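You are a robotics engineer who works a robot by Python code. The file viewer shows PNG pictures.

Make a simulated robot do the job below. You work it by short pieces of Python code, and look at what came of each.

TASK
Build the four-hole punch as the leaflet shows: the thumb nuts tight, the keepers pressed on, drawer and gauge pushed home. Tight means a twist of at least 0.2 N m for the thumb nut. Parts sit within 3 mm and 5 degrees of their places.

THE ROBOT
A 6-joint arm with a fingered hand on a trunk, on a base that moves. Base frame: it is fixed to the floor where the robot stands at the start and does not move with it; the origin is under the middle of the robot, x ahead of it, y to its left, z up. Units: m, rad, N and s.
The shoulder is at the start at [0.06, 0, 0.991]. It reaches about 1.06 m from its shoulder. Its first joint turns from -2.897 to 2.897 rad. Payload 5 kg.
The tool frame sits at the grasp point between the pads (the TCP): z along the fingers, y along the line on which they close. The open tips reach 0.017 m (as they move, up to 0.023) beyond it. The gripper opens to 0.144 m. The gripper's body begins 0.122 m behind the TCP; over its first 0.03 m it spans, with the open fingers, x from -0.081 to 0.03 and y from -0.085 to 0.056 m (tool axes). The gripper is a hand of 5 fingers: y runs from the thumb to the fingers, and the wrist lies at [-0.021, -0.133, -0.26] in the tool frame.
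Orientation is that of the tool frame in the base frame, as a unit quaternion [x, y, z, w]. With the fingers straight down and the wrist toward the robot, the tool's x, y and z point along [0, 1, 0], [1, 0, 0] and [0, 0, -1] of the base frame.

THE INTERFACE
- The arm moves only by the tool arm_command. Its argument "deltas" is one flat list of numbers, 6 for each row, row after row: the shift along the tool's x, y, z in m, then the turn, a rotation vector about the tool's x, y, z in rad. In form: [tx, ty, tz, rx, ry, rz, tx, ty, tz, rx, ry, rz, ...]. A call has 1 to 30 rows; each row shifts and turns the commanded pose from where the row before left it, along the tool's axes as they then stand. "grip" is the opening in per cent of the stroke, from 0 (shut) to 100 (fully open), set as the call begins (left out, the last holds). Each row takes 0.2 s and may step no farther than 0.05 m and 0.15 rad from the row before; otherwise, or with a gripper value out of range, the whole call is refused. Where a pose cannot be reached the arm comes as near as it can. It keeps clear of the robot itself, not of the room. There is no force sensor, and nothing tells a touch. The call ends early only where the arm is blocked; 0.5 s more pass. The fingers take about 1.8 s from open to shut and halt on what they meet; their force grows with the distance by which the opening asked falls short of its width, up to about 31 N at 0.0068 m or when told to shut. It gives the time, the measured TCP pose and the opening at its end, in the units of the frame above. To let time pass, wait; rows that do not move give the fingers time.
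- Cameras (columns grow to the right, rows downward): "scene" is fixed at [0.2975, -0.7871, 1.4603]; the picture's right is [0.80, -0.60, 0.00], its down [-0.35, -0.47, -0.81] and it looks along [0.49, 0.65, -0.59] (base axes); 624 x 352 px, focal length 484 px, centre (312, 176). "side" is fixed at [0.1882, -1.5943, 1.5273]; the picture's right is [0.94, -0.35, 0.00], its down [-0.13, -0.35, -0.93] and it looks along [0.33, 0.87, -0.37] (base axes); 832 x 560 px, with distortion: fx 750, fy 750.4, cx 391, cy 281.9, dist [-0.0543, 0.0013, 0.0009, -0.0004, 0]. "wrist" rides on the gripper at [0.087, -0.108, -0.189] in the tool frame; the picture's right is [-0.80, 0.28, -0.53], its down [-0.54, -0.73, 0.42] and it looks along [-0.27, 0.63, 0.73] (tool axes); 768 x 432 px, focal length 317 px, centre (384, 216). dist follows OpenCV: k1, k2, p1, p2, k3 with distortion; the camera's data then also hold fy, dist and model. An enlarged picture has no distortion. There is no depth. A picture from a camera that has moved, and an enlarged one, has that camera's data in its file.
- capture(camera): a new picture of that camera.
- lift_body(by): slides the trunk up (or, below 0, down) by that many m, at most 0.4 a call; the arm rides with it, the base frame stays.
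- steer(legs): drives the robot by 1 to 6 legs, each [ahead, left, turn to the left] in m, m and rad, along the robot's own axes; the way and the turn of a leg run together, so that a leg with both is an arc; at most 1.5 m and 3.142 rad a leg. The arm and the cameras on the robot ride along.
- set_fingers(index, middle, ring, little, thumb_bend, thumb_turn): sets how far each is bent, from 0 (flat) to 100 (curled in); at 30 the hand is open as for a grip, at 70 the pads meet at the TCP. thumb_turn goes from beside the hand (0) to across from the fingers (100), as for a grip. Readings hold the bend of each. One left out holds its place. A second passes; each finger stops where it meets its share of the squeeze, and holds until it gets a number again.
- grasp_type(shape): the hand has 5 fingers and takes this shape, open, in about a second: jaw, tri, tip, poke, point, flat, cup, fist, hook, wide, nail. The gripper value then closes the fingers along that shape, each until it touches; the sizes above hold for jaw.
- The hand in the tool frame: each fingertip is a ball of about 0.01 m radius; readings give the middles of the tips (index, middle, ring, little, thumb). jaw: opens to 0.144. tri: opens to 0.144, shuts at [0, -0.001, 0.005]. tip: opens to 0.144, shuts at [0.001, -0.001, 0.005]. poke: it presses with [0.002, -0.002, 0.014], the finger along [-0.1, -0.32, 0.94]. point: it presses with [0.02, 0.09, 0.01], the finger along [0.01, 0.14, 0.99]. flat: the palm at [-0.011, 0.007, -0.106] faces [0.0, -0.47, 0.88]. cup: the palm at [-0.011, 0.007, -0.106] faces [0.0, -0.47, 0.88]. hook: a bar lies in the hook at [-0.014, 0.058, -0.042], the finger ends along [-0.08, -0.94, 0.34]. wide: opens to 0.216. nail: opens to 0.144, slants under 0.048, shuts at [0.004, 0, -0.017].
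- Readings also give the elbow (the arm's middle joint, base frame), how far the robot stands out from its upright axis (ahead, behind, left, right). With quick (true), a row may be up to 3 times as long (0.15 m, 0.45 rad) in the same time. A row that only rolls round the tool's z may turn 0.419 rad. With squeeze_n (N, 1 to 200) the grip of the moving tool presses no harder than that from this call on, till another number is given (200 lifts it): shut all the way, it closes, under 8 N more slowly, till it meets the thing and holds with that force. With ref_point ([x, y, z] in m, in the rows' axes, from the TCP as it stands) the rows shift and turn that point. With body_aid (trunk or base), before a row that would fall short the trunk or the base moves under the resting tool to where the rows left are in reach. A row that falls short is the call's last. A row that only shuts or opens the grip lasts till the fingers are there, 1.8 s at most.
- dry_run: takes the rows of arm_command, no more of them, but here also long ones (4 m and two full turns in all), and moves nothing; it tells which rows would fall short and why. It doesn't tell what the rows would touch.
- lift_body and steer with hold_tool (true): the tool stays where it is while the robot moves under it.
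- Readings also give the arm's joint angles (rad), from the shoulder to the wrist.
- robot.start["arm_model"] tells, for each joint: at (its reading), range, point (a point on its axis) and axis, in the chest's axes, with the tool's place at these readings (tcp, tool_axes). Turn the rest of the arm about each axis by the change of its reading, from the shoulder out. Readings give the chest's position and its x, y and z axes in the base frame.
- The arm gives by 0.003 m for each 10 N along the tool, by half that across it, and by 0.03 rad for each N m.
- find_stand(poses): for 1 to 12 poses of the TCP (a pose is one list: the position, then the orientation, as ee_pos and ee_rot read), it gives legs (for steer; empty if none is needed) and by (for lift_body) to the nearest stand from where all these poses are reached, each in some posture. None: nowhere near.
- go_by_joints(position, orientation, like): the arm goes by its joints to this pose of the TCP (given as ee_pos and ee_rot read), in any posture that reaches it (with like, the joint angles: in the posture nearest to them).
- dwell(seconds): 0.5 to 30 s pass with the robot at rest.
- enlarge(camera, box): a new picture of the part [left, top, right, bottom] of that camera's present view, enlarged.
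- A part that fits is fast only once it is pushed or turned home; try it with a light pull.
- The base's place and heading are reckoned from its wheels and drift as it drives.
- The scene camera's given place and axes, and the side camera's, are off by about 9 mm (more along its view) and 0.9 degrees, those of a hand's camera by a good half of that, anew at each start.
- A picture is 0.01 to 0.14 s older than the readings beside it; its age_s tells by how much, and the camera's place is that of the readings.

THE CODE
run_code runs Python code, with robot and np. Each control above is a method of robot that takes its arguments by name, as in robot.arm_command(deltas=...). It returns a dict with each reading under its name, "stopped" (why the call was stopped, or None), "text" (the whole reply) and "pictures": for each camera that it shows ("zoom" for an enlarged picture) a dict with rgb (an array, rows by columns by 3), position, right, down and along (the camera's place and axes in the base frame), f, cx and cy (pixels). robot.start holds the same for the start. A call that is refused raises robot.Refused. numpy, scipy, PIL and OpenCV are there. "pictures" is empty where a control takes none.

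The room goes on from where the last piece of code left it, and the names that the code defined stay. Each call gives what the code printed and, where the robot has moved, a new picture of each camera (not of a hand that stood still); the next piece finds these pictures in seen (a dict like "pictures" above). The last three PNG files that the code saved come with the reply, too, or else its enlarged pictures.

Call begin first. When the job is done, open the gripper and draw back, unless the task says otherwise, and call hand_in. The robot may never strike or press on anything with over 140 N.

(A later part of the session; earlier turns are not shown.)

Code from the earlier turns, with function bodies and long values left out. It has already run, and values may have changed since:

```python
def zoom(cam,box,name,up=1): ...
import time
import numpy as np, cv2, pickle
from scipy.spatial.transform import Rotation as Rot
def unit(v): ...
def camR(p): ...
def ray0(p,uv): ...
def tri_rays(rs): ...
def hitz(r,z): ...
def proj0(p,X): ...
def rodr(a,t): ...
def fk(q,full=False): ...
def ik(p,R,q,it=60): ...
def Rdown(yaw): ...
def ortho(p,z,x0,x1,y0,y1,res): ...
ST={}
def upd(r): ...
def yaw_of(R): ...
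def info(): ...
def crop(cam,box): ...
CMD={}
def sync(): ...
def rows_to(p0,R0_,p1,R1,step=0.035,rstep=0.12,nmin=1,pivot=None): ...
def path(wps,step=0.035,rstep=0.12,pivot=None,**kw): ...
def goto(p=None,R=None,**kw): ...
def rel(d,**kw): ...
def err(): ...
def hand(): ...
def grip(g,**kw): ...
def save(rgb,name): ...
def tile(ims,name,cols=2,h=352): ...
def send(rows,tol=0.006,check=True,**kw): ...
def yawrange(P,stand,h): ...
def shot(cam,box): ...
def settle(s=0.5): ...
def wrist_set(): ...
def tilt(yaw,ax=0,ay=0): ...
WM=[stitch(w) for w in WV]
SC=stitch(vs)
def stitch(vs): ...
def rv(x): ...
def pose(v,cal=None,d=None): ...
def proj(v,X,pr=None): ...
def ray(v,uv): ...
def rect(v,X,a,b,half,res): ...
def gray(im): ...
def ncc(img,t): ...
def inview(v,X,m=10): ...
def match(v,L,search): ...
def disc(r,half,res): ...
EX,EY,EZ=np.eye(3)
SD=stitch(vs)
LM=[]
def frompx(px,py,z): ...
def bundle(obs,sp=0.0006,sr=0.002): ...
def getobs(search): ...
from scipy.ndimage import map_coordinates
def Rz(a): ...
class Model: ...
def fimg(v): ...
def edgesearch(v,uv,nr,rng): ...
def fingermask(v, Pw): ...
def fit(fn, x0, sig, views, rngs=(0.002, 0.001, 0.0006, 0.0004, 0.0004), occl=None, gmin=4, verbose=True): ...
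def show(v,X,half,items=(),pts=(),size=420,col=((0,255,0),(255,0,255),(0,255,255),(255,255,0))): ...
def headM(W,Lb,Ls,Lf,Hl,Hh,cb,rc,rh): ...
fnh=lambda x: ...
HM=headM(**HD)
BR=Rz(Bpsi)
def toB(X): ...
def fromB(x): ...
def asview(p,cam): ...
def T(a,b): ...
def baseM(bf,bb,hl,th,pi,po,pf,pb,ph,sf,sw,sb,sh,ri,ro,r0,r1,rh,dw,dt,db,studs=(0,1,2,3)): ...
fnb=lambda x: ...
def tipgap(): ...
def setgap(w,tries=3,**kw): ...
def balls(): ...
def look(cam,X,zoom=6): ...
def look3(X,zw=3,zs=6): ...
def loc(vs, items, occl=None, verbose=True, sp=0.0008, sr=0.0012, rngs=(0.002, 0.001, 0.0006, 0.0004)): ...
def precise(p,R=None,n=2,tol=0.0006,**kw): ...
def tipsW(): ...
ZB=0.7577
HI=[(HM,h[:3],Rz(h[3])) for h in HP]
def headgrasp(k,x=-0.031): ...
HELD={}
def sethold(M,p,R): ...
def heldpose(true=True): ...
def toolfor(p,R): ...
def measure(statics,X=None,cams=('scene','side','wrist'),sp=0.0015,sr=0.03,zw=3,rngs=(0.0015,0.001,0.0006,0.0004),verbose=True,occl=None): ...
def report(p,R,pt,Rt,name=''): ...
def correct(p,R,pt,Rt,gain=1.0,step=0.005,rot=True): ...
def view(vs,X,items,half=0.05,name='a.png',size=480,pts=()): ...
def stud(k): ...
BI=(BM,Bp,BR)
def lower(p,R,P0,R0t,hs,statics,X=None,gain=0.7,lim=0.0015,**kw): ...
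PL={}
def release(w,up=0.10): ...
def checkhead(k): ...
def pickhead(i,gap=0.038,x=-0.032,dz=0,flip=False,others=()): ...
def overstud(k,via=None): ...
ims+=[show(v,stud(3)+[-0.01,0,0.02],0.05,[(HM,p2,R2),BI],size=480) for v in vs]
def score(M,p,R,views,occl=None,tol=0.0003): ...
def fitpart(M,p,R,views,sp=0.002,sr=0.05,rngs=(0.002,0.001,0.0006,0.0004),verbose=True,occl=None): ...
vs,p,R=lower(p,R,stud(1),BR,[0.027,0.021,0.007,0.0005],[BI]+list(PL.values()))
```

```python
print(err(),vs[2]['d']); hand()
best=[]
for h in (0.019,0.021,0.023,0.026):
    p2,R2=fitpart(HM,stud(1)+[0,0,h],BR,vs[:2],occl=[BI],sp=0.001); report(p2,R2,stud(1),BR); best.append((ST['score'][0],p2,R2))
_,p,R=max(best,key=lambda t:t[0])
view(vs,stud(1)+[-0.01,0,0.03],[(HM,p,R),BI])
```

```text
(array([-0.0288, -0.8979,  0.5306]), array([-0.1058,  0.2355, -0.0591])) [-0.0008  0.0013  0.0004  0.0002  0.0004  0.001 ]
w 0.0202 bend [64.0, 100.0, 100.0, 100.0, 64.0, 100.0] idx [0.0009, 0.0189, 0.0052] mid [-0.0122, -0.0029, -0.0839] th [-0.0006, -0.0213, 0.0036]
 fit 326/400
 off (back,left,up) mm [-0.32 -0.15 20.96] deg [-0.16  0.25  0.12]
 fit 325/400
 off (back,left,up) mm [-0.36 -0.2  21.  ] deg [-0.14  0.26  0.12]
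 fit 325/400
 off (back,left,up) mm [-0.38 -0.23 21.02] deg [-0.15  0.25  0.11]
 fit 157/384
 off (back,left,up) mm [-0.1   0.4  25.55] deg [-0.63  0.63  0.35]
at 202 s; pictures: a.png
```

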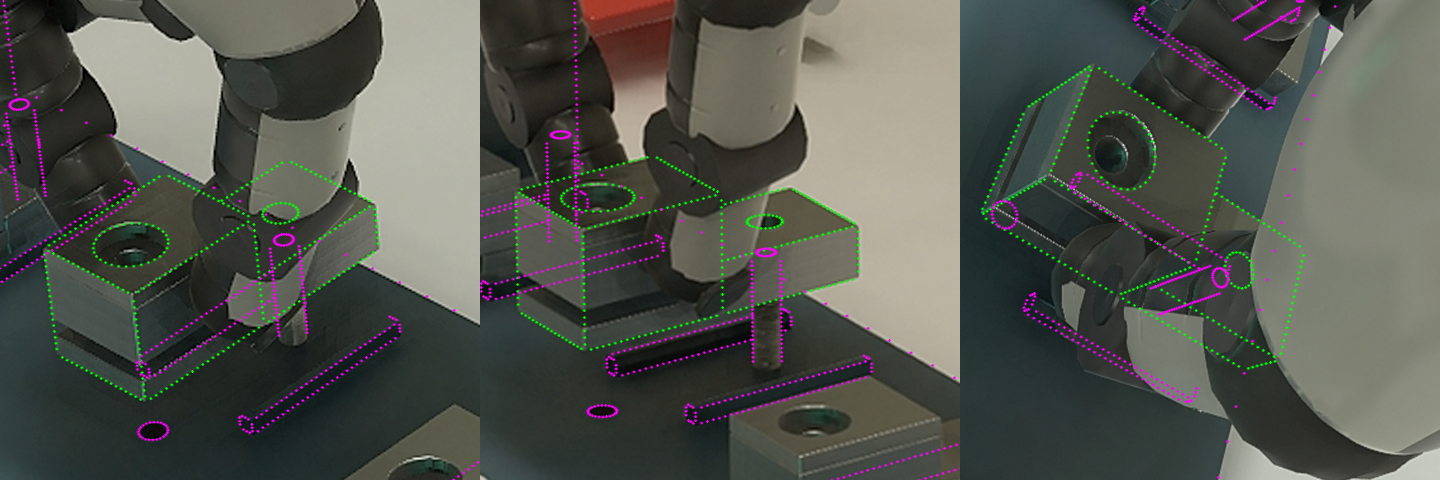

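```python
print(HELD['p'],ST['p'],ST['tp'],vs[2]['tcp'],ST['tR'].T@(p-ST['tp']))
p0_=ST['tp']+ST['tR']@np.array([-0.030,-0.001,0.0257])
report(p0_,R,stud(1),BR)
fn=lambda x:(HM,p0_+x[:3],rv(x[3:])@R)
for rg in [(0.0015,),(0.0015,0.001),(0.0015,0.001,0.0006,0.0004),(0.0009,)]:
    x=fit(fn,np.zeros(6),[0.0015]*3+[0.03]*3,vs,rngs=rg,occl=[BI]+list(PL.values())); print(x*1000)
save(np.zeros((8,8,3)),'a.png')
```

```text
[-0.0298 -0.0022  0.0222] [0.6765 0.0431 0.8206] [0.6757 0.0444 0.821 ] [0.6765 0.0431 0.8206] [-0.0294 -0.0026  0.0272]
 off (back,left,up) mm [ 0.18  1.46 22.5 ] deg [-0.16  0.25  0.12]
 fit [('scene', '31/172', 0.49), ('side', '38/217', 0.75), ('wrist', '50/215', 0.53)]
[  0.7012   0.8661   0.7068  41.4647 -32.3035   4.4189]
 fit [('scene', '56/170', 0.31), ('side', '77/217', 0.2), ('wrist', '62/211', 0.36)]
[  0.7685   1.2221  -0.1433  51.6681 -26.9344   8.0337]
 fit [('scene', '111/174', 0.09), ('side', '147/218', 0.09), ('wrist', '99/207', 0.12)]
[ 0.018  -1.0735 -1.6692  4.855  -0.113   2.0258]
 fit [('scene', '36/172', 0.25), ('side', '46/217', 0.21), ('wrist', '42/215', 0.28)]
[ 0.4241  0.4527  0.4675 16.6042 -5.9698  4.4629]
at 202 s; pictures: a.png
```

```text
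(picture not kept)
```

```python
lib = r'''
def grads(v):
    if 'gx' not in v:
        f=fimg(v); v['gx']=cv2.Sobel(f,cv2.CV_32F,1,0,ksize=3)/8; v['gy']=cv2.Sobel(f,cv2.CV_32F,0,1,ksize=3)/8
    return v['gx'],v['gy']
def vispts(v,M,p,R,occl=None,pr=None):
    pr=pose(v) if pr is None else pr;C=pr[0];P,T,V,cnt=M.samples((C-p)@R);Pw=P@R.T+p; V&=(Pw-C)@pr[1][:,2]>0.05
    uv=proj(v,Pw,pr);t=proj(v,Pw+T@R.T*1e-4,pr)-uv;t/=np.linalg.norm(t,axis=1)[:,None]+1e-12;nr=np.c_[-t[:,1],t[:,0]]
    H,W=v['rgb'].shape[:2];V=V&(uv[:,0]>4)&(uv[:,1]>4)&(uv[:,0]<W-4)&(uv[:,1]<H-4)&~fingermask(v,Pw)
    for Mo,po,Ro in (occl or []): V&=~Mo.hidden((Pw-po)@Ro,(C-po)@Ro)
    return Pw[V],uv[V],nr[V]
def shiftmap(v,uv,nr,n):
    gx,gy=grads(v); H,W=gx.shape[:2]; s=np.arange(-n,n+1); m=np.zeros((2*n+1,2*n+1),np.float32)
    for (u,w),a in zip(uv,nr):
        xs=np.clip(int(u)+s,0,W-1); ys=np.clip(int(w)+s,0,H-1); ix=np.ix_(ys,xs)
        g=np.linalg.norm(gx[ix]*a[0]+gy[ix]*a[1],axis=2); t=np.linalg.norm(gx[ix]*a[1]-gy[ix]*a[0],axis=2)
        m+=np.clip(g-t,0,6)/6
    return m
def coarse(M,p,R,views,rng=0.004,occl=None,top=3,pen=0.15):
    rng=np.ones(3)*rng; G=np.stack(np.meshgrid(*[np.arange(-r,r+1e-9,max(0.0004,rng.max()/14)) if r>0 else np.zeros(1) for r in rng],indexing='ij'),-1).reshape(-1,3); tot=np.zeros(len(G))
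    for v in views:
        Pw,uv,nr=vispts(v,M,p,R,occl)
        if len(uv)<5: continue
        c=Pw.mean(0); sh=proj(v,c+G)-proj(v,c); n=int(np.abs(sh).max())+2
        m=cv2.GaussianBlur(shiftmap(v,uv,nr,n),(0,0),0.8); tot+=map_coordinates(m,[sh[:,1]+n,sh[:,0]+n],order=1)
    tot*=1-pen*(np.linalg.norm(G/np.maximum(rng,1e-6),axis=1)**2)/3; out=[]
    for k in range(top):
        i=tot.argmax(); out.append(G[i]); tot[np.linalg.norm(G-G[i],axis=1)<0.0015]=-1
    return out
def fitpart(M,p,R,views,sp=0.002,sr=0.05,rngs=(0.002,0.001,0.0006,0.0004),verbose=True,occl=None,rng=0.004):
    best=None; sig=np.r_[np.ones(3)*sp,np.ones(3)*sr]
    cs=coarse(M,p,R,views,rng*(sig[:3]>0),occl,top=2)
    for t,rg in [(cs[0],(0.0012,0.0008,0.0006,0.0004)),(cs[1],(0.0012,0.0008,0.0006,0.0004)),(cs[0],(0.002,0.0015,0.001,0.0006,0.0004)),(np.zeros(3),(0.001,0.0008,0.0006,0.0004))]:
        fn=lambda x:(M,p+t+x[:3],rv(x[3:])@R)
        x=fit(fn,np.zeros(6),sig,views,rngs=rg,verbose=False,occl=occl); s=score(*fn(x),views,occl)
        if best is None or s[0]>best[0][0]: best=(s,fn(x)[1:])
        if s[0]>0.72*s[1]: break
    ST['score']=best[0]
    if verbose or best[0][0]<0.45*best[0][1]: print(' fit %d/%d'%best[0])
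    return best[1]
def measure(statics,X=None,cams=('scene','side','wrist'),sp=0.0015,sr=0.03,zw=3,rngs=None,verbose=True,occl=None,extra=()):
    p,R=heldpose(False); X=p if X is None else X
    vs=[look(c,X,zw if c=='wrist' else 6) for c in cams]
    ex=[look('wrist',x,3) for x in extra]
    if not extra:
        v=shot('wrist',[128,144,384,288]); v['balls']=balls(); ex=[v]
        v=shot('wrist',[128,288,384,432]); v['balls']=balls(); ex.append(v)
    loc([v for v in vs if v['cam']=='wrist']+ex,statics,occl=[(HELD['M'],p,R)],verbose=verbose)
    p,R=heldpose(); p,R=fitpart(HELD['M'],p,R,vs,sp=sp,sr=sr,occl=statics if occl is None else occl,verbose=verbose); sethold(HELD['M'],p,R)
    return vs,p,R
'''
open('lib12.py','w').write(lib); exec(lib)
HELD['p']=np.array([-0.030,-0.001,0.0257]); t0=time.time()
vs,p,R=measure([BI]+list(PL.values()),X=stud(1)+[-0.01,0,0.02]); report(p,R,stud(1),BR); print(time.time()-t0,HELD['p'])
assert abs(toB(p)[2]-0.021)<0.001
vs,p,R=lower(p,R,stud(1),BR,[0.007,0.0005],[BI]+list(PL.values()))
assert abs(toB(p)[2])<0.002
release(0.038); checkhead(1)
goto((0.72,-0.08,0.92),15)
def nutM(r,rs,h1,h2,rh): return Model().cyl((0,0,0),(0,0,h1),rs,caps=(1,0)).cyl((0,0,h1),(0,0,h2),r).circle((0,0,h2),rh)
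NP=[]; ims=[]
for L in [L for L in LM if L['kind']=='nut']:
    fn=lambda x:(nutM(*x[2:]),np.r_[x[:2],ZB],np.eye(3))
    x=fit(fn,np.r_[L['X'][:2],0.0118,0.006,0.016,0.028,0.0032],[.001,.001,.001,.001,.002,.001,.0005],[SC,SD,WM[2],WM[8],WM[9],WM[11]],rngs=(0.002,0.001,0.0006,0.0004)); print(x*1000); NP.append(np.r_[x[:2],ZB])
    if len(NP)==2: ims+=[show(v,NP[-1]+[0,0,0.014],0.025,[fn(x)]) for v in (SC,SD,WM[2])]
tile(ims,'a.png',3,420)
```

```text
loc d [-0.74  1.21  0.44] [0.13 0.1  0.03] 561/729
 fit 490/604
 off (back,left,up) mm [-0.3  -0.13 20.92] deg [-0.12  0.29  0.05]
9.039198637008667 [-0.0295 -0.0025  0.0272]
h=7.0 off (back,left,up) mm [-0.53  0.27  0.27] deg [-0.09  0.27  0.14]
h=0.5 off (back,left,up) mm [ 0.81  0.53 -0.43] deg [ 0.11  0.48 -0.08]
w 0.0363 bend [58.0, 93.0, 95.0, 96.0, 59.0, 100.0] idx [-0.0004, 0.029, 0.0052] mid [-0.0138, -0.0053, -0.0669] th [0.0005, -0.0309, 0.004]
 fit 530/681
head 1 off (back,left,up) mm [ 0.56  0.56 -0.39] deg [ 0.72 -0.08 -0.44]
 fit [('scene', '104/134', 0.17), ('side', '60/144', 0.27), ('wrist', '84/121', 0.18), ('wrist', '91/116', 0.12), ('wrist', '102/120', 0.12), ('wrist', '99/118', 0.09)]
[ 770.854  -247.6443   12.1499    6.7851   16.0013   28.064     3.3155]
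 fit [('scene', '111/132', 0.14), ('side', '84/142', 0.22), ('wrist', '88/124', 0.14), ('wrist', '99/117', 0.09), ('wrist', '102/117', 0.11), ('wrist', '96/117', 0.11)]
[ 787.0702 -305.4485   12.2067    6.7818   16.0423   28.0055    3.27  ]
 fit [('scene', '118/132', 0.13), ('side', '82/142', 0.21), ('wrist', '83/131', 0.19), ('wrist', '89/123', 0.1), ('wrist', '108/120', 0.1), ('wrist', '105/123', 0.06)]
[ 803.2389 -363.2442   12.1544    6.7706   16.0066   28.0212    3.2127]
 fit [('scene', '112/130', 0.08), ('side', '89/142', 0.19), ('wrist', '110/136', 0.12), ('wrist', '0/125', 0.43), ('wrist', '106/121', 0.1), ('wrist', '92/126', 0.1)]
[ 819.3757 -421.0162   12.1585    6.6999   16.1043   28.0674    3.1585]
at 214 s; pictures: scene, wrist, side, a.png
```

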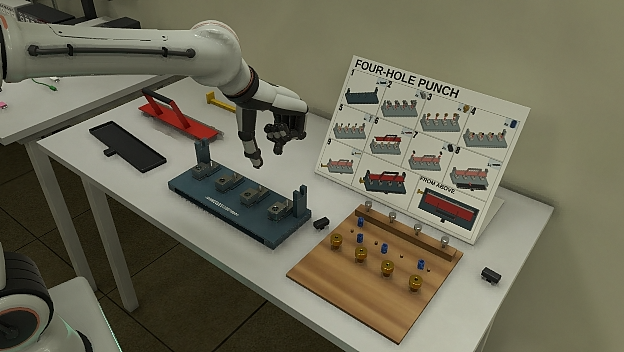

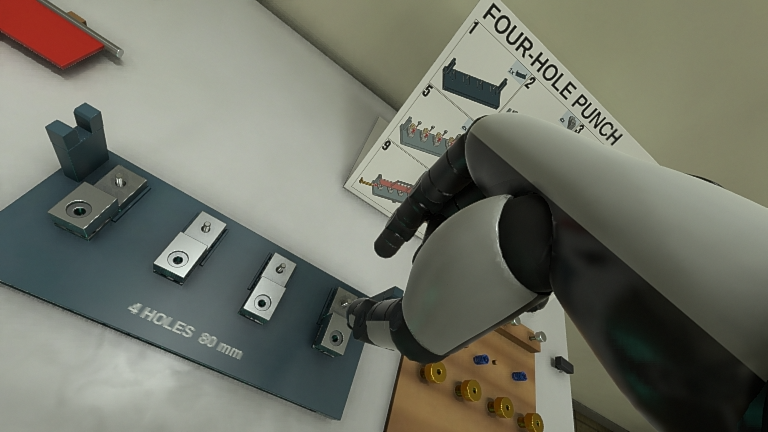

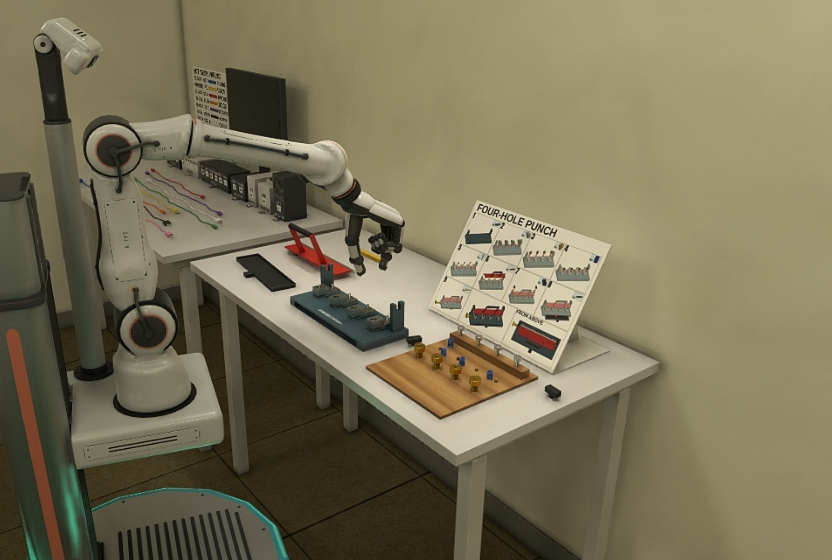

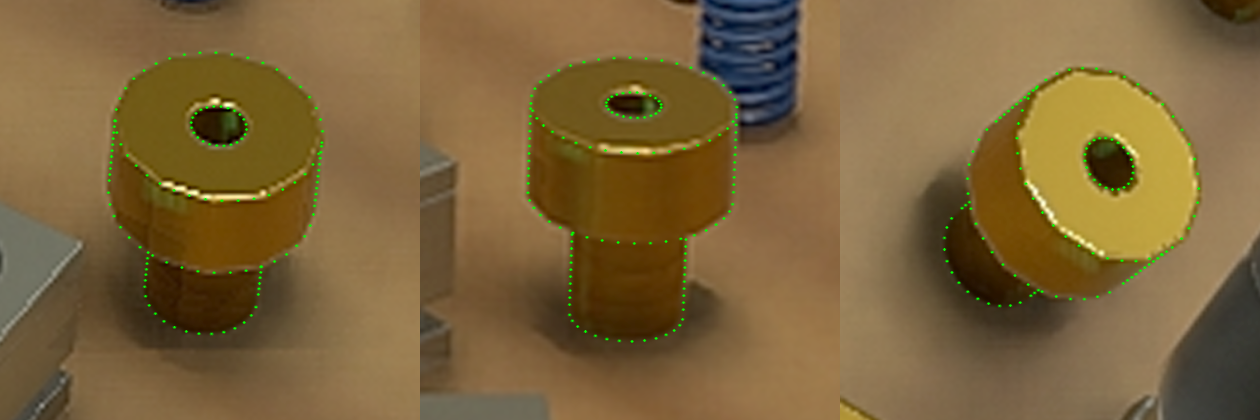

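```python
lib = r'''
def nutPoly():
    M=Model().cyl((0,0,0),(0,0,0.016),0.0068,caps=(1,0)).circle((0,0,0.028),0.00325); M.oc.append((np.array([0,0,0.016]),np.array([0,0,0.028]),0.0120))
    r=0.01243; a=np.radians(15+30*np.arange(13)); V=np.c_[r*np.cos(a),r*np.sin(a),np.zeros(13)]
    for i in range(12):
        n=unit(V[i]+V[i+1]); M.line(V[i]+[0,0,0.028],V[i+1]+[0,0,0.028],[EZ,n]); M.line(V[i]+[0,0,0.016],V[i+1]+[0,0,0.016],[n])
    M.y.append((np.array([0,0,0.016]),np.array([0,0,0.028]),0.0122))
    return M
NM=nutPoly()
def nutphase(p,R,views,occl=None):
    # angle (deg, modulo 30) by which the flats are turned from R
    A=np.arange(0,30,1.5); s=[]
    for a in A:
        t=0
        for v in views:
            Pw,uv,nr=vispts(v,NM,p,R@Rz(np.radians(a)),occl)
            if len(uv)<5: continue
            gx,gy=grads(v); q=(uv-.5).astype(np.float32)[None]
            X=cv2.remap(gx,q[...,0],q[...,1],cv2.INTER_LINEAR)[0];Y=cv2.remap(gy,q[...,0],q[...,1],cv2.INTER_LINEAR)[0]
            g=np.linalg.norm(X*nr[:,:1]+Y*nr[:,1:],axis=1); tt=np.linalg.norm(X*nr[:,1:]-Y*nr[:,:1],axis=1)
            t+=np.mean(np.clip((g-3*tt)/(g+3),0,1))
        s.append(t)
    s=np.array(s); c=(s*np.exp(1j*np.radians(A*12))).sum()
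    return np.degrees(np.angle(c))/12%30, abs(c)/s.sum()
'''
open('lib13.py','w').write(lib); exec(lib)
NI=[]
for P in NP:
    ph,q=nutphase(P,np.eye(3),[SC,WM[2],WM[9],WM[11]]); print(ph,q); NI.append((NM,P,Rz(np.radians(ph))))
def picknut(i,hz=0.0225):
    ph=np.degrees(np.arctan2(NI[i][2][1,0],NI[i][2][0,0])); yw=ph+30*np.round((10-ph)/30)
    G=NP[i]+[0,0,hz+0.0045]-Rdown(np.radians(yw))@np.array([0.0005,-0.001,0])
    path([(np.r_[CMD['p'][:2],0.90],None),(np.r_[G[:2],0.89],yw)]); setgap(0.036)
    goto(G+[0,0,0.03]); goto(G+[0,0,0.016],step=0.005); settle()
    it=NI[i:]
    vs=[look('wrist',G,3),shot('wrist',[128,144,384,288])]; loc(vs,it); d=G-ST['tp']; print('corr',d*1000); d[:2]*=0.6
    rel(d,step=0.005); settle()
    vs=[look('wrist',G,3),shot('wrist',[128,144,384,288])]; loc(vs,it); d=G-ST['tp']; print('at',-d*1000)
    if np.linalg.norm(d)>0.0012:
        rel(d*0.8); settle(); vs=[look('wrist',G,3),shot('wrist',[128,144,384,288])]; loc(vs,it); d=G-ST['tp']; print('at',-d*1000)
    grip(0,squeeze_n=15); settle(); hand()
    sethold(*NI[i]); rel([0,0,0.012],step=0.003); rel([0,0,0.023],step=0.008); settle()
    p,R=heldpose(False); vs=look3(p+[0,0,0.014]); ST['tp'],ST['tR']=ST['p'],ST['R']
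    p,R=fitpart(NM,p,R,vs); sethold(NM,p,R); print('held',HELD['p'],R[:,2]); hand()
    return vs,p,R
vs,p,R=picknut(0)
view(vs,p+[0,0,0.016],[(NM,p,R)],half=0.035)
```

```text
0.5404318838360639 0.09851282090600923
0.15040266731765808 0.09308988125737233
0.6761417428519515 0.08746672611583185
0.3942427994047521 0.08125603862840527
 loc d [ 0.43 -0.36  0.26] [-0.   -0.02 -0.  ] 155/196
corr [  0.6251   1.4244 -13.559 ]
 loc d [ 0.28  0.04 -0.2 ] [ 0.01 -0.01  0.  ] 152/195
at [0.7196 0.7713 1.0003]
 loc d [-0.33 -0.83 -1.  ] [-0.01 -0.02  0.  ] 167/202
at [ 0.4162 -1.6921 -0.3995]
w 0.0207 bend [65.0, 99.0, 100.0, 100.0, 65.0, 100.0] idx [0.0013, 0.0187, 0.0054] mid [-0.0125, -0.0046, -0.0801] th [-0.0006, -0.0205, 0.0043]
 fit 249/345
held [ 0.0019 -0.0004  0.0258] [ 0.0192 -0.0036  0.9998]
w 0.0207 bend [65.0, 100.0, 100.0, 100.0, 65.0, 100.0] idx [0.0013, 0.0187, 0.0054] mid [-0.0124, -0.003, -0.0846] th [0.0011, -0.0198, 0.0041]
at 227 s; pictures: scene, wrist, side, a.png
```

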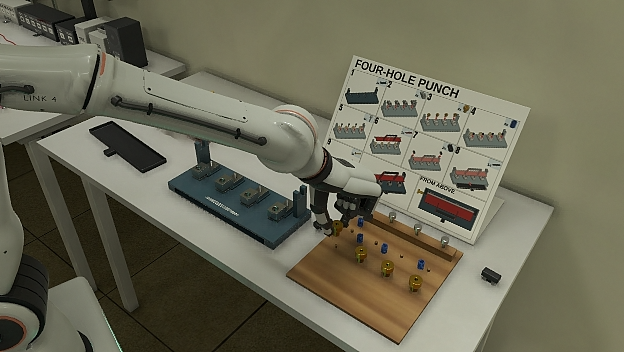

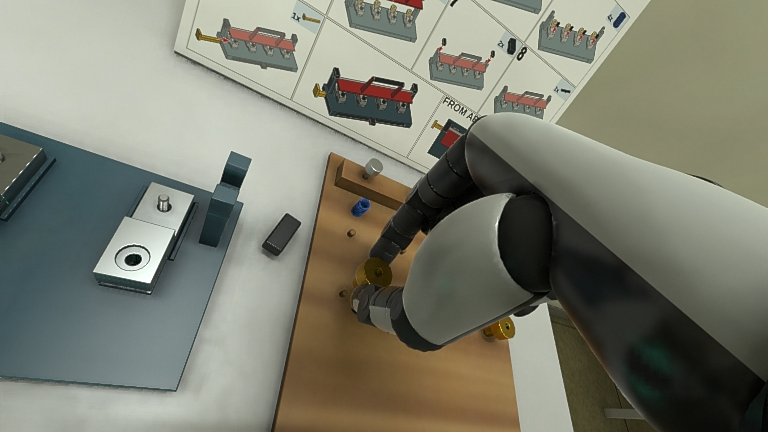

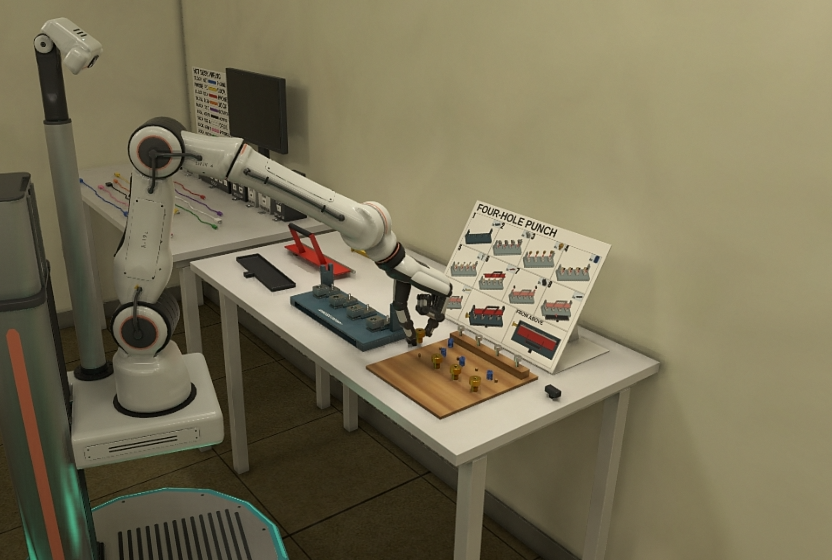

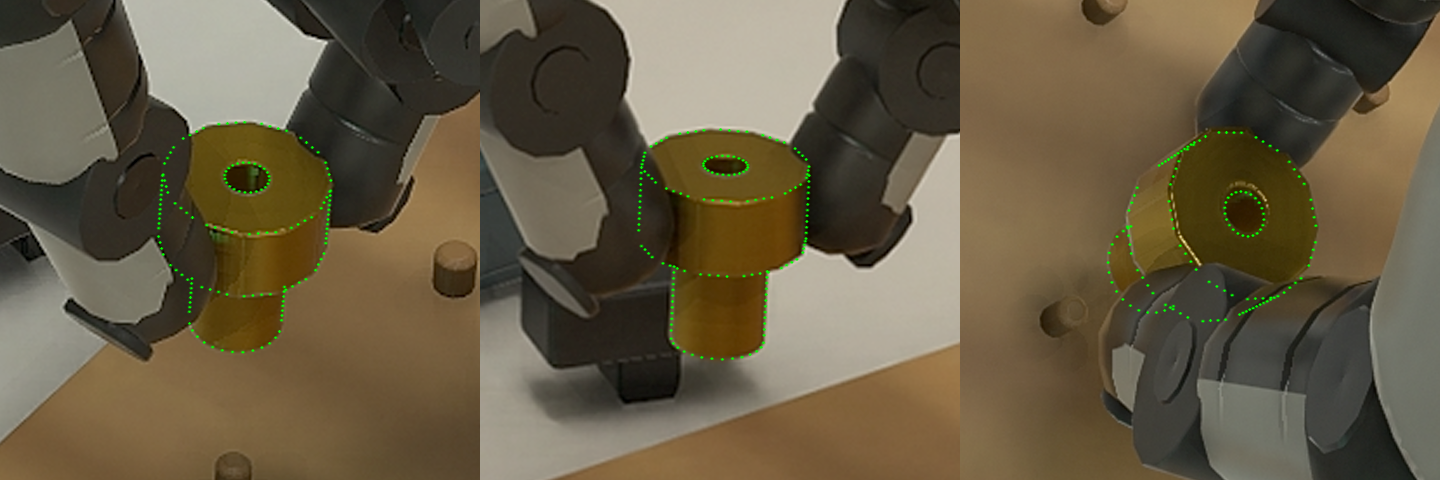

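```python
lib = r'''
def upright(R):
    z=R[:,2]; ax=np.cross(z,EZ); s=np.linalg.norm(ax)
    return R if s<1e-9 else rv(ax/s*np.arcsin(s))@R
def statics(): return [BI]+list(PL.values())
def overpoint(pt,yaw,zsafe=0.89,n=2,ctr=0.014,via=None,st=None,**kw):
    st=statics() if st is None else st
    Rp=upright(Rdown(np.radians(yaw))@HELD['R']); tp,tR=toolfor(pt,Rp)
    path([(np.r_[CMD['p'][:2],max(zsafe,CMD['p'][2])],None)]+(via or [])+[(np.r_[tp[:2],zsafe],tR)]); goto(tp+[0,0,0.007],step=0.015); settle()
    vs,p,R=measure(st,X=pt+[0,0,ctr],**kw); report(p,R,pt,upright(R))
    for k in range(n-1):
        correct(p,R,pt,upright(R),gain=0.85); vs,p,R=measure(st,X=pt+[0,0,ctr],**kw); report(p,R,pt,upright(R))
    return vs,p,R
def lowerR(p,R,P0,hs,ctr=0.014,gain=0.7,lim=0.0015,st=None,**kw):
    st=statics() if st is None else st
    for h in hs:
        pt=P0+[0,0,h]; d=pt-p; d[:2]*=gain
        rel(d,step=0.003); settle()
        vs,p,R=measure(st,X=pt+[0,0,ctr],verbose=False,**kw); e,a=report(p,R,pt,upright(R),'h=%.1f'%(h*1000))
        if e[2]>lim*1000 or np.abs(a[:2]).max()>4: print('resists'); break
    return vs,p,R
'''
open('lib14.py','w').write(lib); exec(lib)
vs,p,R=overpoint(stud(2)+[0,0,0.030],45,n=3)
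view(vs,p+[0,0,0.008],[(NM,p,R),BI],half=0.035)
```

```text
loc d [-0.31  0.48 -0.37] [-0.01  0.    0.06] 1354/1621
 fit 194/240
 off (back,left,up) mm [-0.79 -0.82  4.87] deg [0.16 0.54 0.  ]
 loc d [ 0.54  0.75 -0.18] [ 0.04  0.04 -0.07] 1252/1550
 fit 192/240
 off (back,left,up) mm [ 0.56 -0.45  0.08] deg [-0.23  0.15  0.  ]
 loc d [ 0.66 -0.26  0.09] [ 0.04  0.06 -0.1 ] 1244/1532
 fit 184/236
 off (back,left,up) mm [ 0.17 -0.21  0.25] deg [ 0.09 -0.32  0.  ]
at 234 s; pictures: scene, wrist, side, a.png
```

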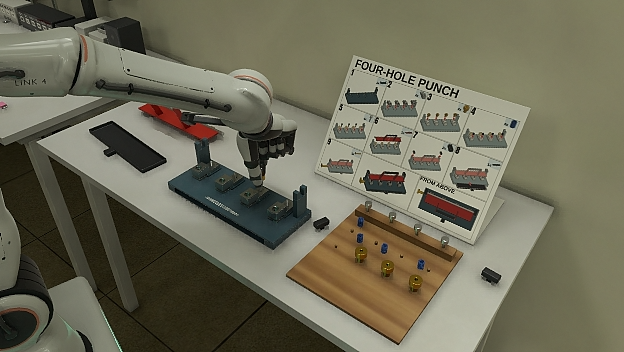

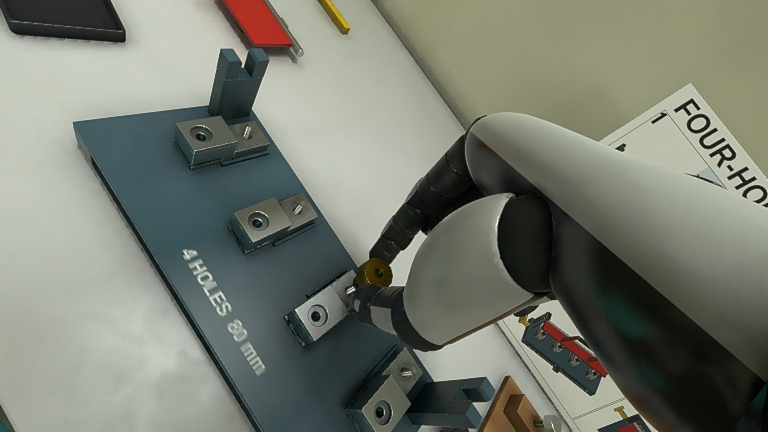

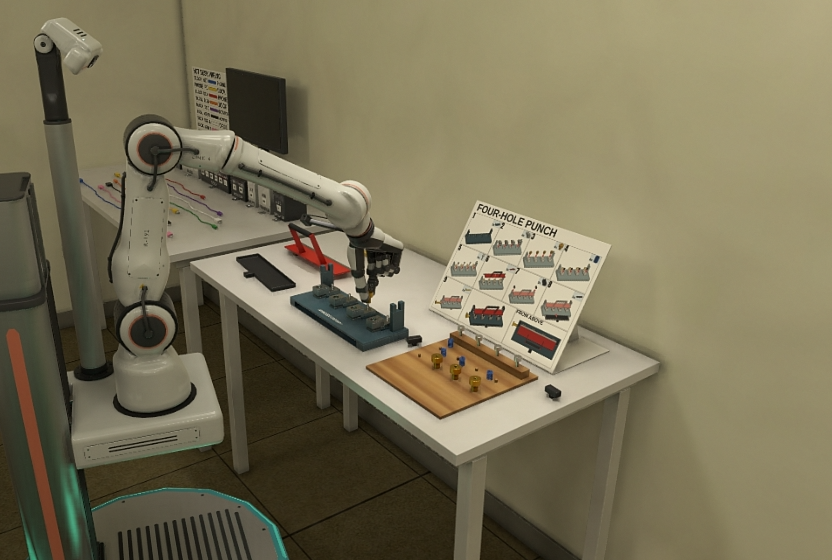

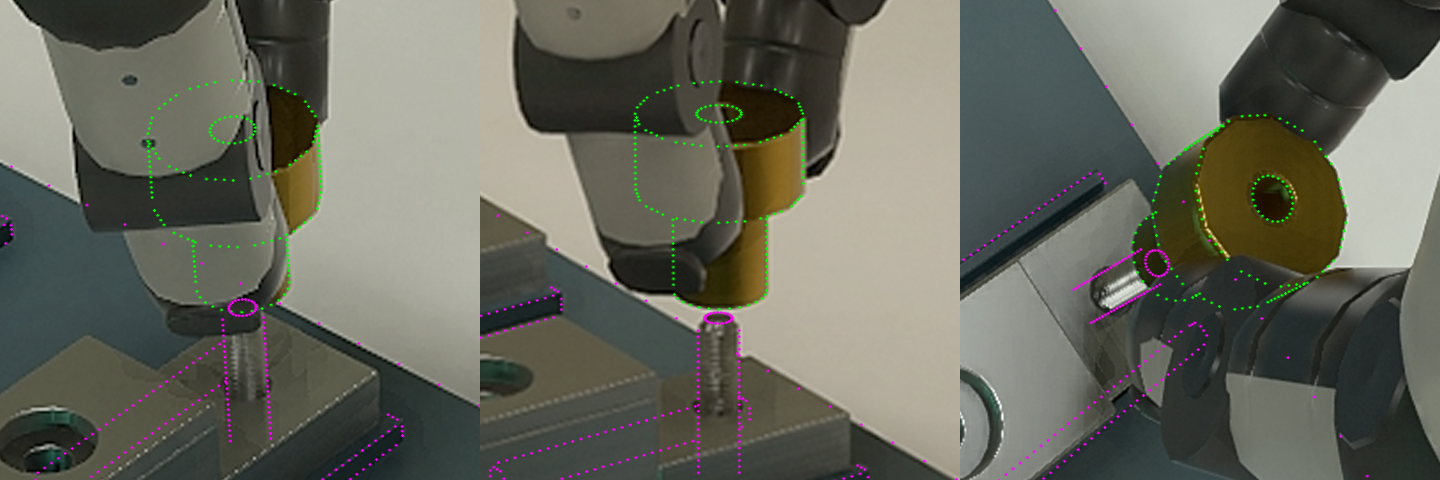

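```python
def lowerR(p,R,P0,hs,ctr=0.014,gain=0.7,lim=0.0015,st=None,**kw):
    st=statics() if st is None else st
    for h in hs:
        pt=P0+[0,0,h]; d=pt-p; d[:2]*=gain
        rel(d,step=0.003); settle()
        vs,p,R=measure(st,X=pt+[0,0,ctr],verbose=False,**kw); e,a=report(p,R,pt,upright(R),'h=%.1f'%(h*1000)); print('     lag',((ST['tp']-CMD['p'])*1000).round(1),'held',(HELD['p']*1000).round(1))
        if e[2]>lim*1000 or np.abs(a[:2]).max()>4: print('resists'); break
    return vs,p,R
vs,p,R=lowerR(p,R,stud(2),[0.027,0.0245,0.022,0.0195,0.017]); hand()
view(vs,p+[0,0,0.008],[(NM,p,R)],half=0.035)
```

```text
h=27.0 off (back,left,up) mm [ 0.28  0.06 -0.53] deg [ 0.24 -0.4   0.  ]
     lag [ 0.1 -1.3 -1.9] held [ 1.8  0.1 27. ]
h=24.5 off (back,left,up) mm [-0.22 -0.11  0.41] deg [ 0.17 -0.22 -0.  ]
     lag [ 1.1 -1.4 -2.3] held [ 2.6 -0.9 26.1]
h=22.0 off (back,left,up) mm [-0.4   0.33  0.42] deg [ 0.21 -0.35  0.  ]
     lag [-1.3  0.4 -1.4] held [ 0.1 -0.6 26.7]
h=19.5 off (back,left,up) mm [ 0.25  0.55 -0.08] deg [ 0.1  -0.21 -0.  ]
     lag [ 2.  -0.7 -0.9] held [ 3.4 -1.6 27.1]
h=17.0 off (back,left,up) mm [0.39 0.29 1.07] deg [ 0.23 -0.5  -0.  ]
     lag [ 0.6  0.1 -0.2] held [ 1.9 -0.8 26.9]
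w 0.0204 bend [65.0, 100.0, 100.0, 100.0, 65.0, 100.0] idx [0.0013, 0.0187, 0.0054] mid [-0.0124, -0.003, -0.0846] th [0.0013, -0.0194, 0.0037]
at 239 s; pictures: scene, wrist, side, a.png
```

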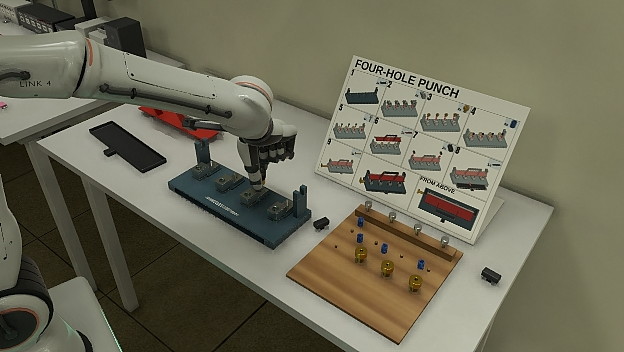

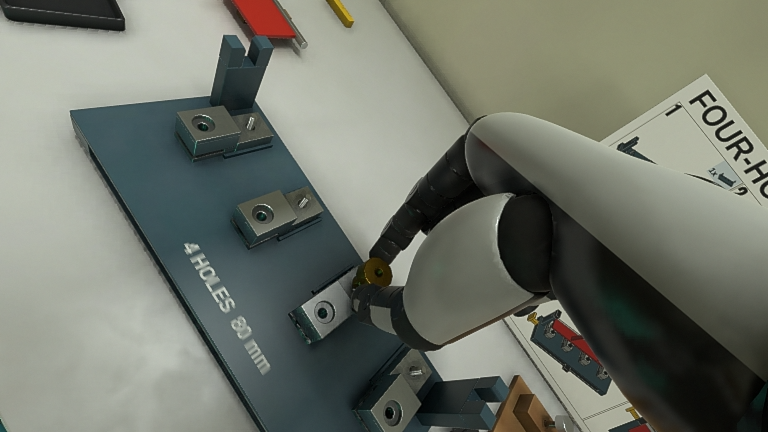

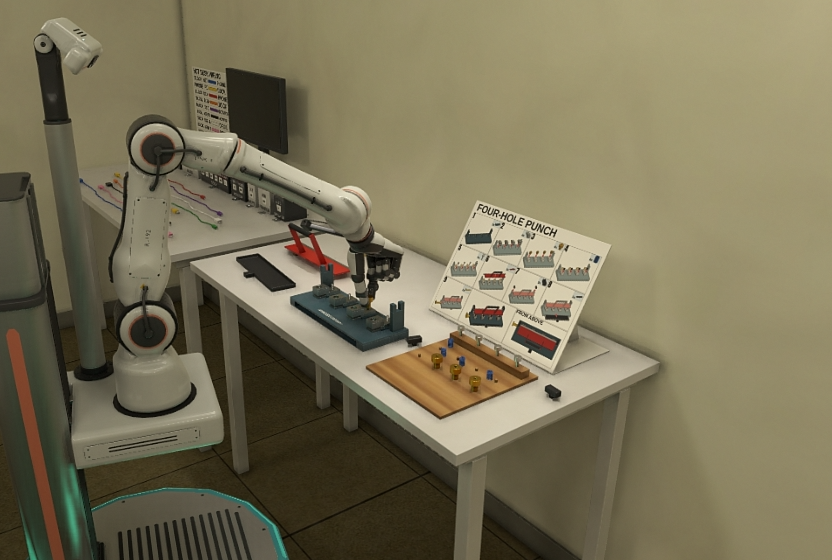

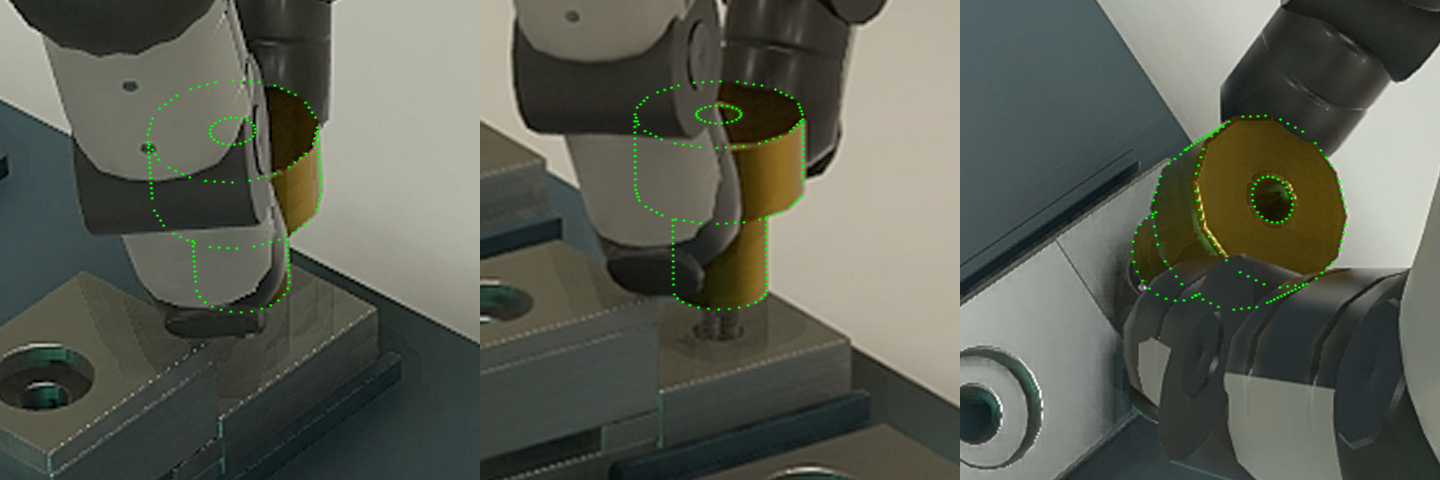

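```python
o=np.array([v['R0'].T@(v['tcp']-v['p0']) for v in WM+[vs[2]]]); print(o.mean(0),o.std(0)*1000)
rr=Rot.from_matrix([v['R0'].T@v['tR'] for v in WM]); print(np.degrees((rr*rr.mean().inv()).as_rotvec()).std(0))
print(np.round((o-o.mean(0))*1000,1))
rel([0,0,-0.0017]); settle(); vs,p,R=measure(statics(),X=p+[0,0,0.014]); report(p,R,stud(2),upright(R)); hand(); print(err())
save(np.zeros((8,8,3)),'a.png')
```

```text
[-0.0005  0.0488  0.2291] [0.6425 0.7695 1.0174]
[0.0698 0.0897 0.1146]
[[ 0.5 -0.1  0.6]
 [-0.  -0.2 -0.8]
 [-1.4 -0.2  1.1]
 [-1.   1.4 -1.8]
 [ 0.1  0.7 -0.5]
 [ 0.3  1.7 -1.8]
 [-0.5 -0.3 -0.8]
 [ 0.9 -0.9  0.4]
 [-0.2 -0.4  0.3]
 [ 0.2 -0.8  1.3]
 [-0.  -0.6  0.4]
 [ 0.8 -0.2  1.3]
 [ 0.3 -0.1  0.2]]
 loc d [-0.45  0.54  0.21] [-0.01  0.01 -0.05] 1077/1319
 fit 175/235
 off (back,left,up) mm [ 0.32  0.02 17.93] deg [ 0.02 -0.21  0.  ]
w 0.0204 bend [65.0, 100.0, 100.0, 100.0, 65.0, 100.0] idx [0.0013, 0.0187, 0.0054] mid [-0.0124, -0.003, -0.0846] th [0.0013, -0.0194, 0.0037]
(array([ 1.0689, -0.7418,  1.2015]), array([ 0.0062,  0.1625, -0.1778]))
at 240 s; pictures: scene, wrist, side, a.png
```

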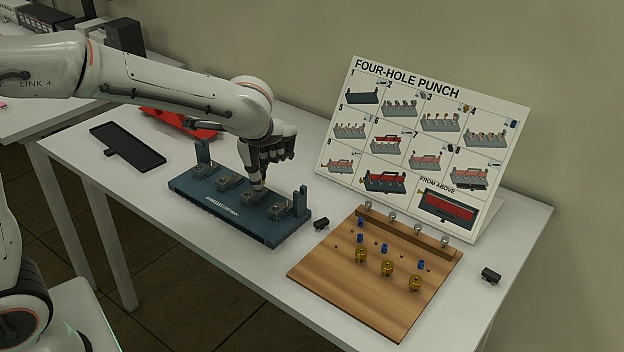

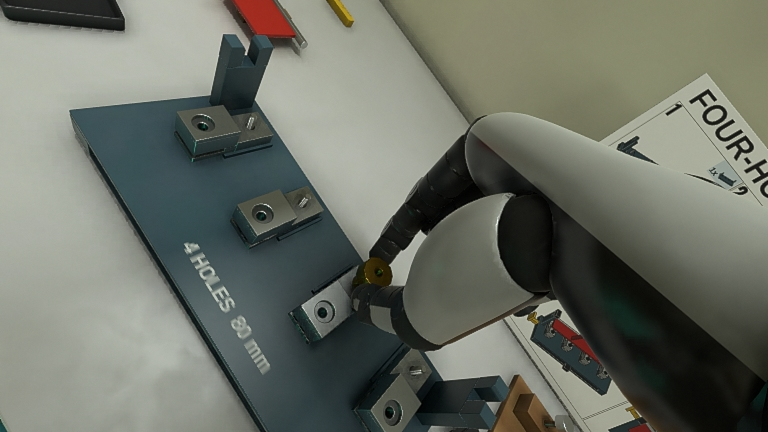

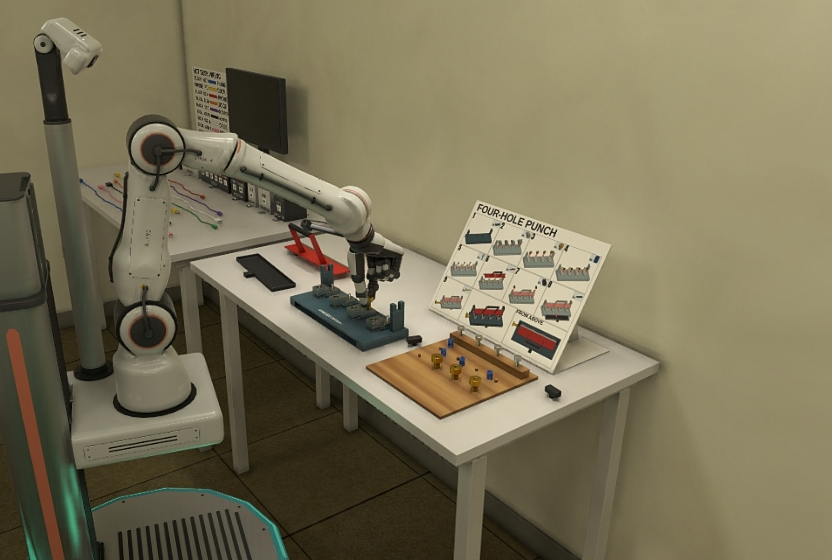

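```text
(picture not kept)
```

```python
OC=o[:12].mean(0); RCT=rr.mean().as_matrix()
_loc=loc
def loc(vs,items,**kw):
    d=_loc(vs,items,**kw); v=vs[0]; D=rv(d[3:]); pc=v['tcp']+D@(v['p0']-v['tcp'])+d[:3]
    ST['tp']=pc+D@v['R0']@OC; ST['tR']=D@v['R0']@RCT
    return d
def twist(axis_xy,deg,dz=0,rstep=0.12,**kw):
    a=np.r_[axis_xy[:2],CMD['p'][2]]; piv=CMD['R'].T@(a-CMD['p']); n=int(np.ceil(abs(deg)/80)); wps=[]
    for i in range(1,n+1):
        D=Rz(np.radians(deg*i/n)); wps.append((a+D@(CMD['p']-a)+[0,0,dz*i/n],D@CMD['R']))
    return path(wps,rstep=rstep,pivot=piv,**kw)
vs,p,R=measure(statics(),X=p+[0,0,0.014]); print(HELD['p'],ST['tp']-CMD['p'])
for k in range(3):
    ax=CMD['p']+CMD['R']@HELD['p']
    twist(ax,-45,dz=-0.0002); settle()
    vs,p,R=measure(statics(),X=p+[0,0,0.014],verbose=False); report(p,R,stud(2),upright(R)); print('  yaw',yaw_of(ST['tR']),HELD['p']*1000,(ST['tp']-CMD['p'])*1000,nutphase(p,Rz(np.radians(yaw_of(ST['tR']))),vs)); hand()
view(vs,p+[0,0,0.008],[(NM,p,R)],half=0.035)
```

```text
loc d [-0.45  0.52  0.21] [-0.    0.01 -0.04] 1084/1310
 fit 177/234
[ 0.0017 -0.0005  0.0268] [ 0.0002 -0.0003  0.0014]
 off (back,left,up) mm [-0.66 -0.36 17.99] deg [1.86 0.32 0.  ]
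  yaw 0.07602713985223583 [ 1.7502 -0.2791 27.621 ] [-0.6095 -1.0615  2.3916] (np.float64(4.153692587728777), np.float64(0.056593780498088206))
w 0.0209 bend [65.0, 100.0, 100.0, 100.0, 65.0, 100.0] idx [0.0013, 0.0187, 0.0054] mid [-0.0124, -0.003, -0.0846] th [0.0002, -0.0193, 0.004]
 off (back,left,up) mm [ 0.1  -0.02 15.71] deg [ 0.03 -0.42  0.  ]
  yaw -45.21733667633515 [ 2.1119 -0.6223 26.9051] [-0.2126 -0.9015 -0.3837] (np.float64(5.081692799994426), np.float64(0.05841127639997879))
w 0.0208 bend [65.0, 100.0, 100.0, 100.0, 65.0, 100.0] idx [0.0013, 0.0187, 0.0054] mid [-0.0124, -0.003, -0.0846] th [0.0014, -0.0206, 0.0036]
 off (back,left,up) mm [-0.06 -0.39 15.73] deg [-0.68  0.02 -0.  ]
  yaw -90.4383285009103 [ 2.0294 -0.3977 26.7203] [-0.0841 -1.1765 -0.3507] (np.float64(2.6470325396476304), np.float64(0.06045115246593199))
w 0.0215 bend [65.0, 100.0, 100.0, 100.0, 65.0, 100.0] idx [0.0013, 0.0187, 0.0054] mid [-0.0124, -0.003, -0.0846] th [0.0024, -0.0198, 0.0039]
at 247 s; pictures: scene, wrist, side, a.png
```

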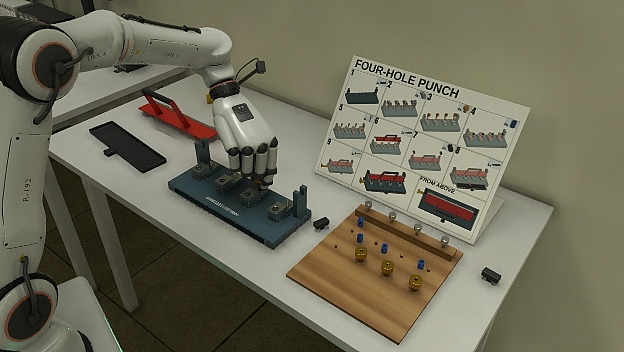

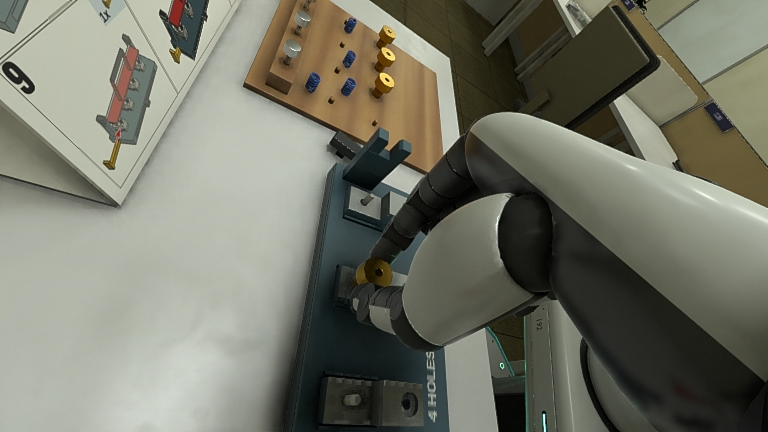

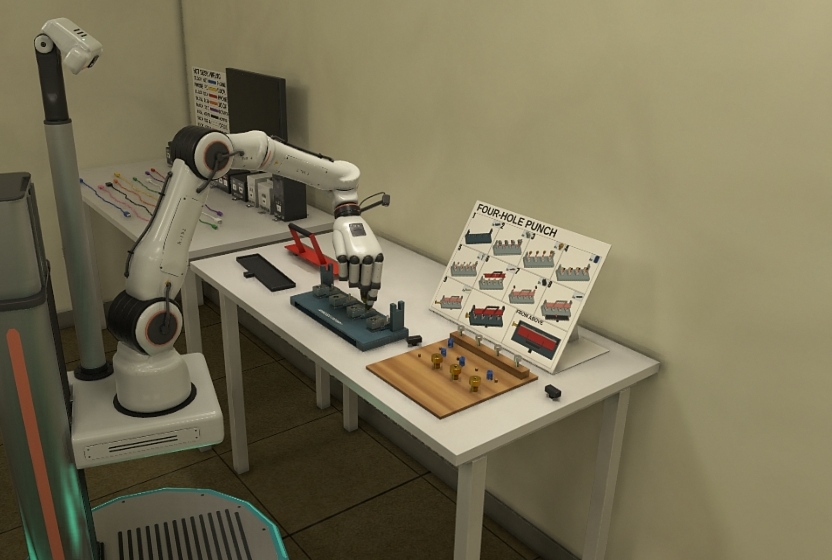

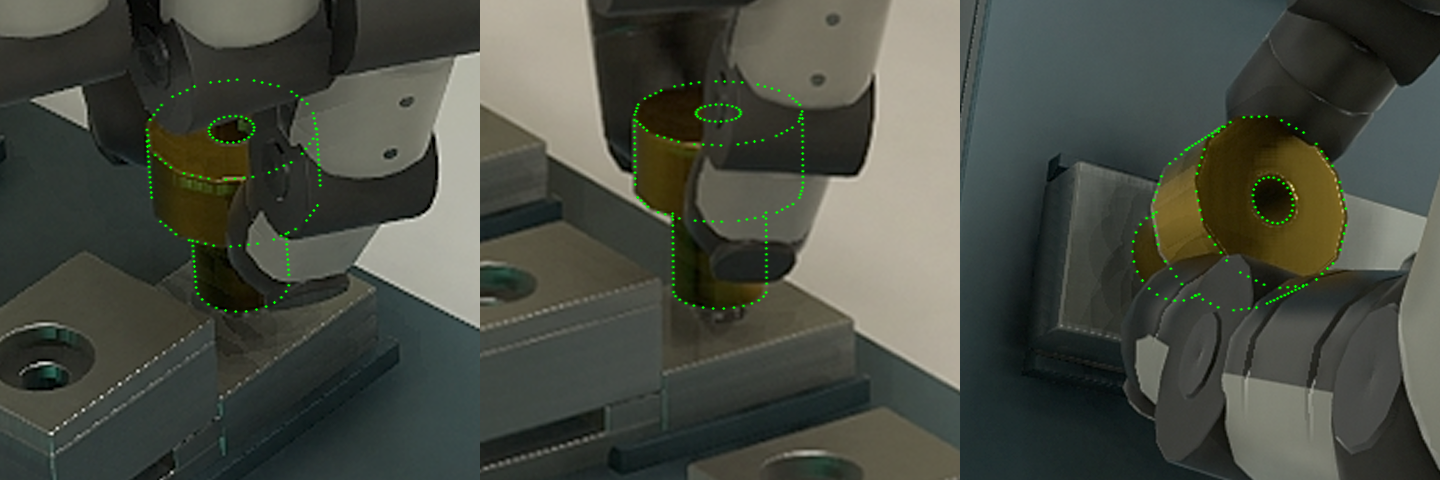

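```python
def nutstate(k,verbose=True):
    vs,p,R=measure(statics(),X=heldpose(False)[0]+[0,0,0.014],verbose=False); e=(p-stud(k))@BR*1000
    if verbose: print('nut',e.round(2),'tilt',np.degrees(np.arccos(R[2,2])).round(1),'yaw %.1f'%yaw_of(ST['tR']),'held',(HELD['p']*1000).round(1),'lag',((ST['tp']-CMD['p'])*1000).round(1),ST['score'])
    return vs,p,R
for dz in (-0.0015,-0.0015,0.003,0.002,0.0015,-0.0035):
    rel([0,0,dz]); settle(); print(dz,end=' '); vs,p,R=nutstate(2)
view(vs,p+[0,0,0.008],[(NM,p,R)],half=0.035)
```

```text
-0.0015 nut [-0.1  -0.44 15.78] tilt 0.9 yaw -90.5 held [ 1.7 -0.3 26.4] lag [ 0.2 -1.2  0.8] (np.int64(199), np.int64(276))
-0.0015 nut [-0.12 -0.48 15.76] tilt 0.9 yaw -90.4 held [ 1.8 -0.5 25.9] lag [ 0.1 -1.4  1.8] (np.int64(203), np.int64(287))
0.003 nut [-0.09 -0.38 15.75] tilt 0.6 yaw -90.5 held [ 2.  -0.6 26.3] lag [-0.1 -1.4 -0.8] (np.int64(192), np.int64(280))
0.002 nut [-0.07 -0.33 15.73] tilt 0.5 yaw -90.5 held [ 2.  -0.6 26.8] lag [-0.  -1.3 -2.3] (np.int64(200), np.int64(281))
0.0015 nut [-0.1  -0.42 15.75] tilt 0.8 yaw -90.5 held [ 1.9 -0.7 27.2] lag [ 0.1 -1.5 -3.3] (np.int64(201), np.int64(273))
-0.0035 nut [-0.08 -0.34 15.74] tilt 0.6 yaw -90.5 held [ 1.9 -0.6 26.5] lag [ 0.1 -1.3 -0.6] (np.int64(200), np.int64(278))
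at 252 s; pictures: scene, wrist, side, a.png
```

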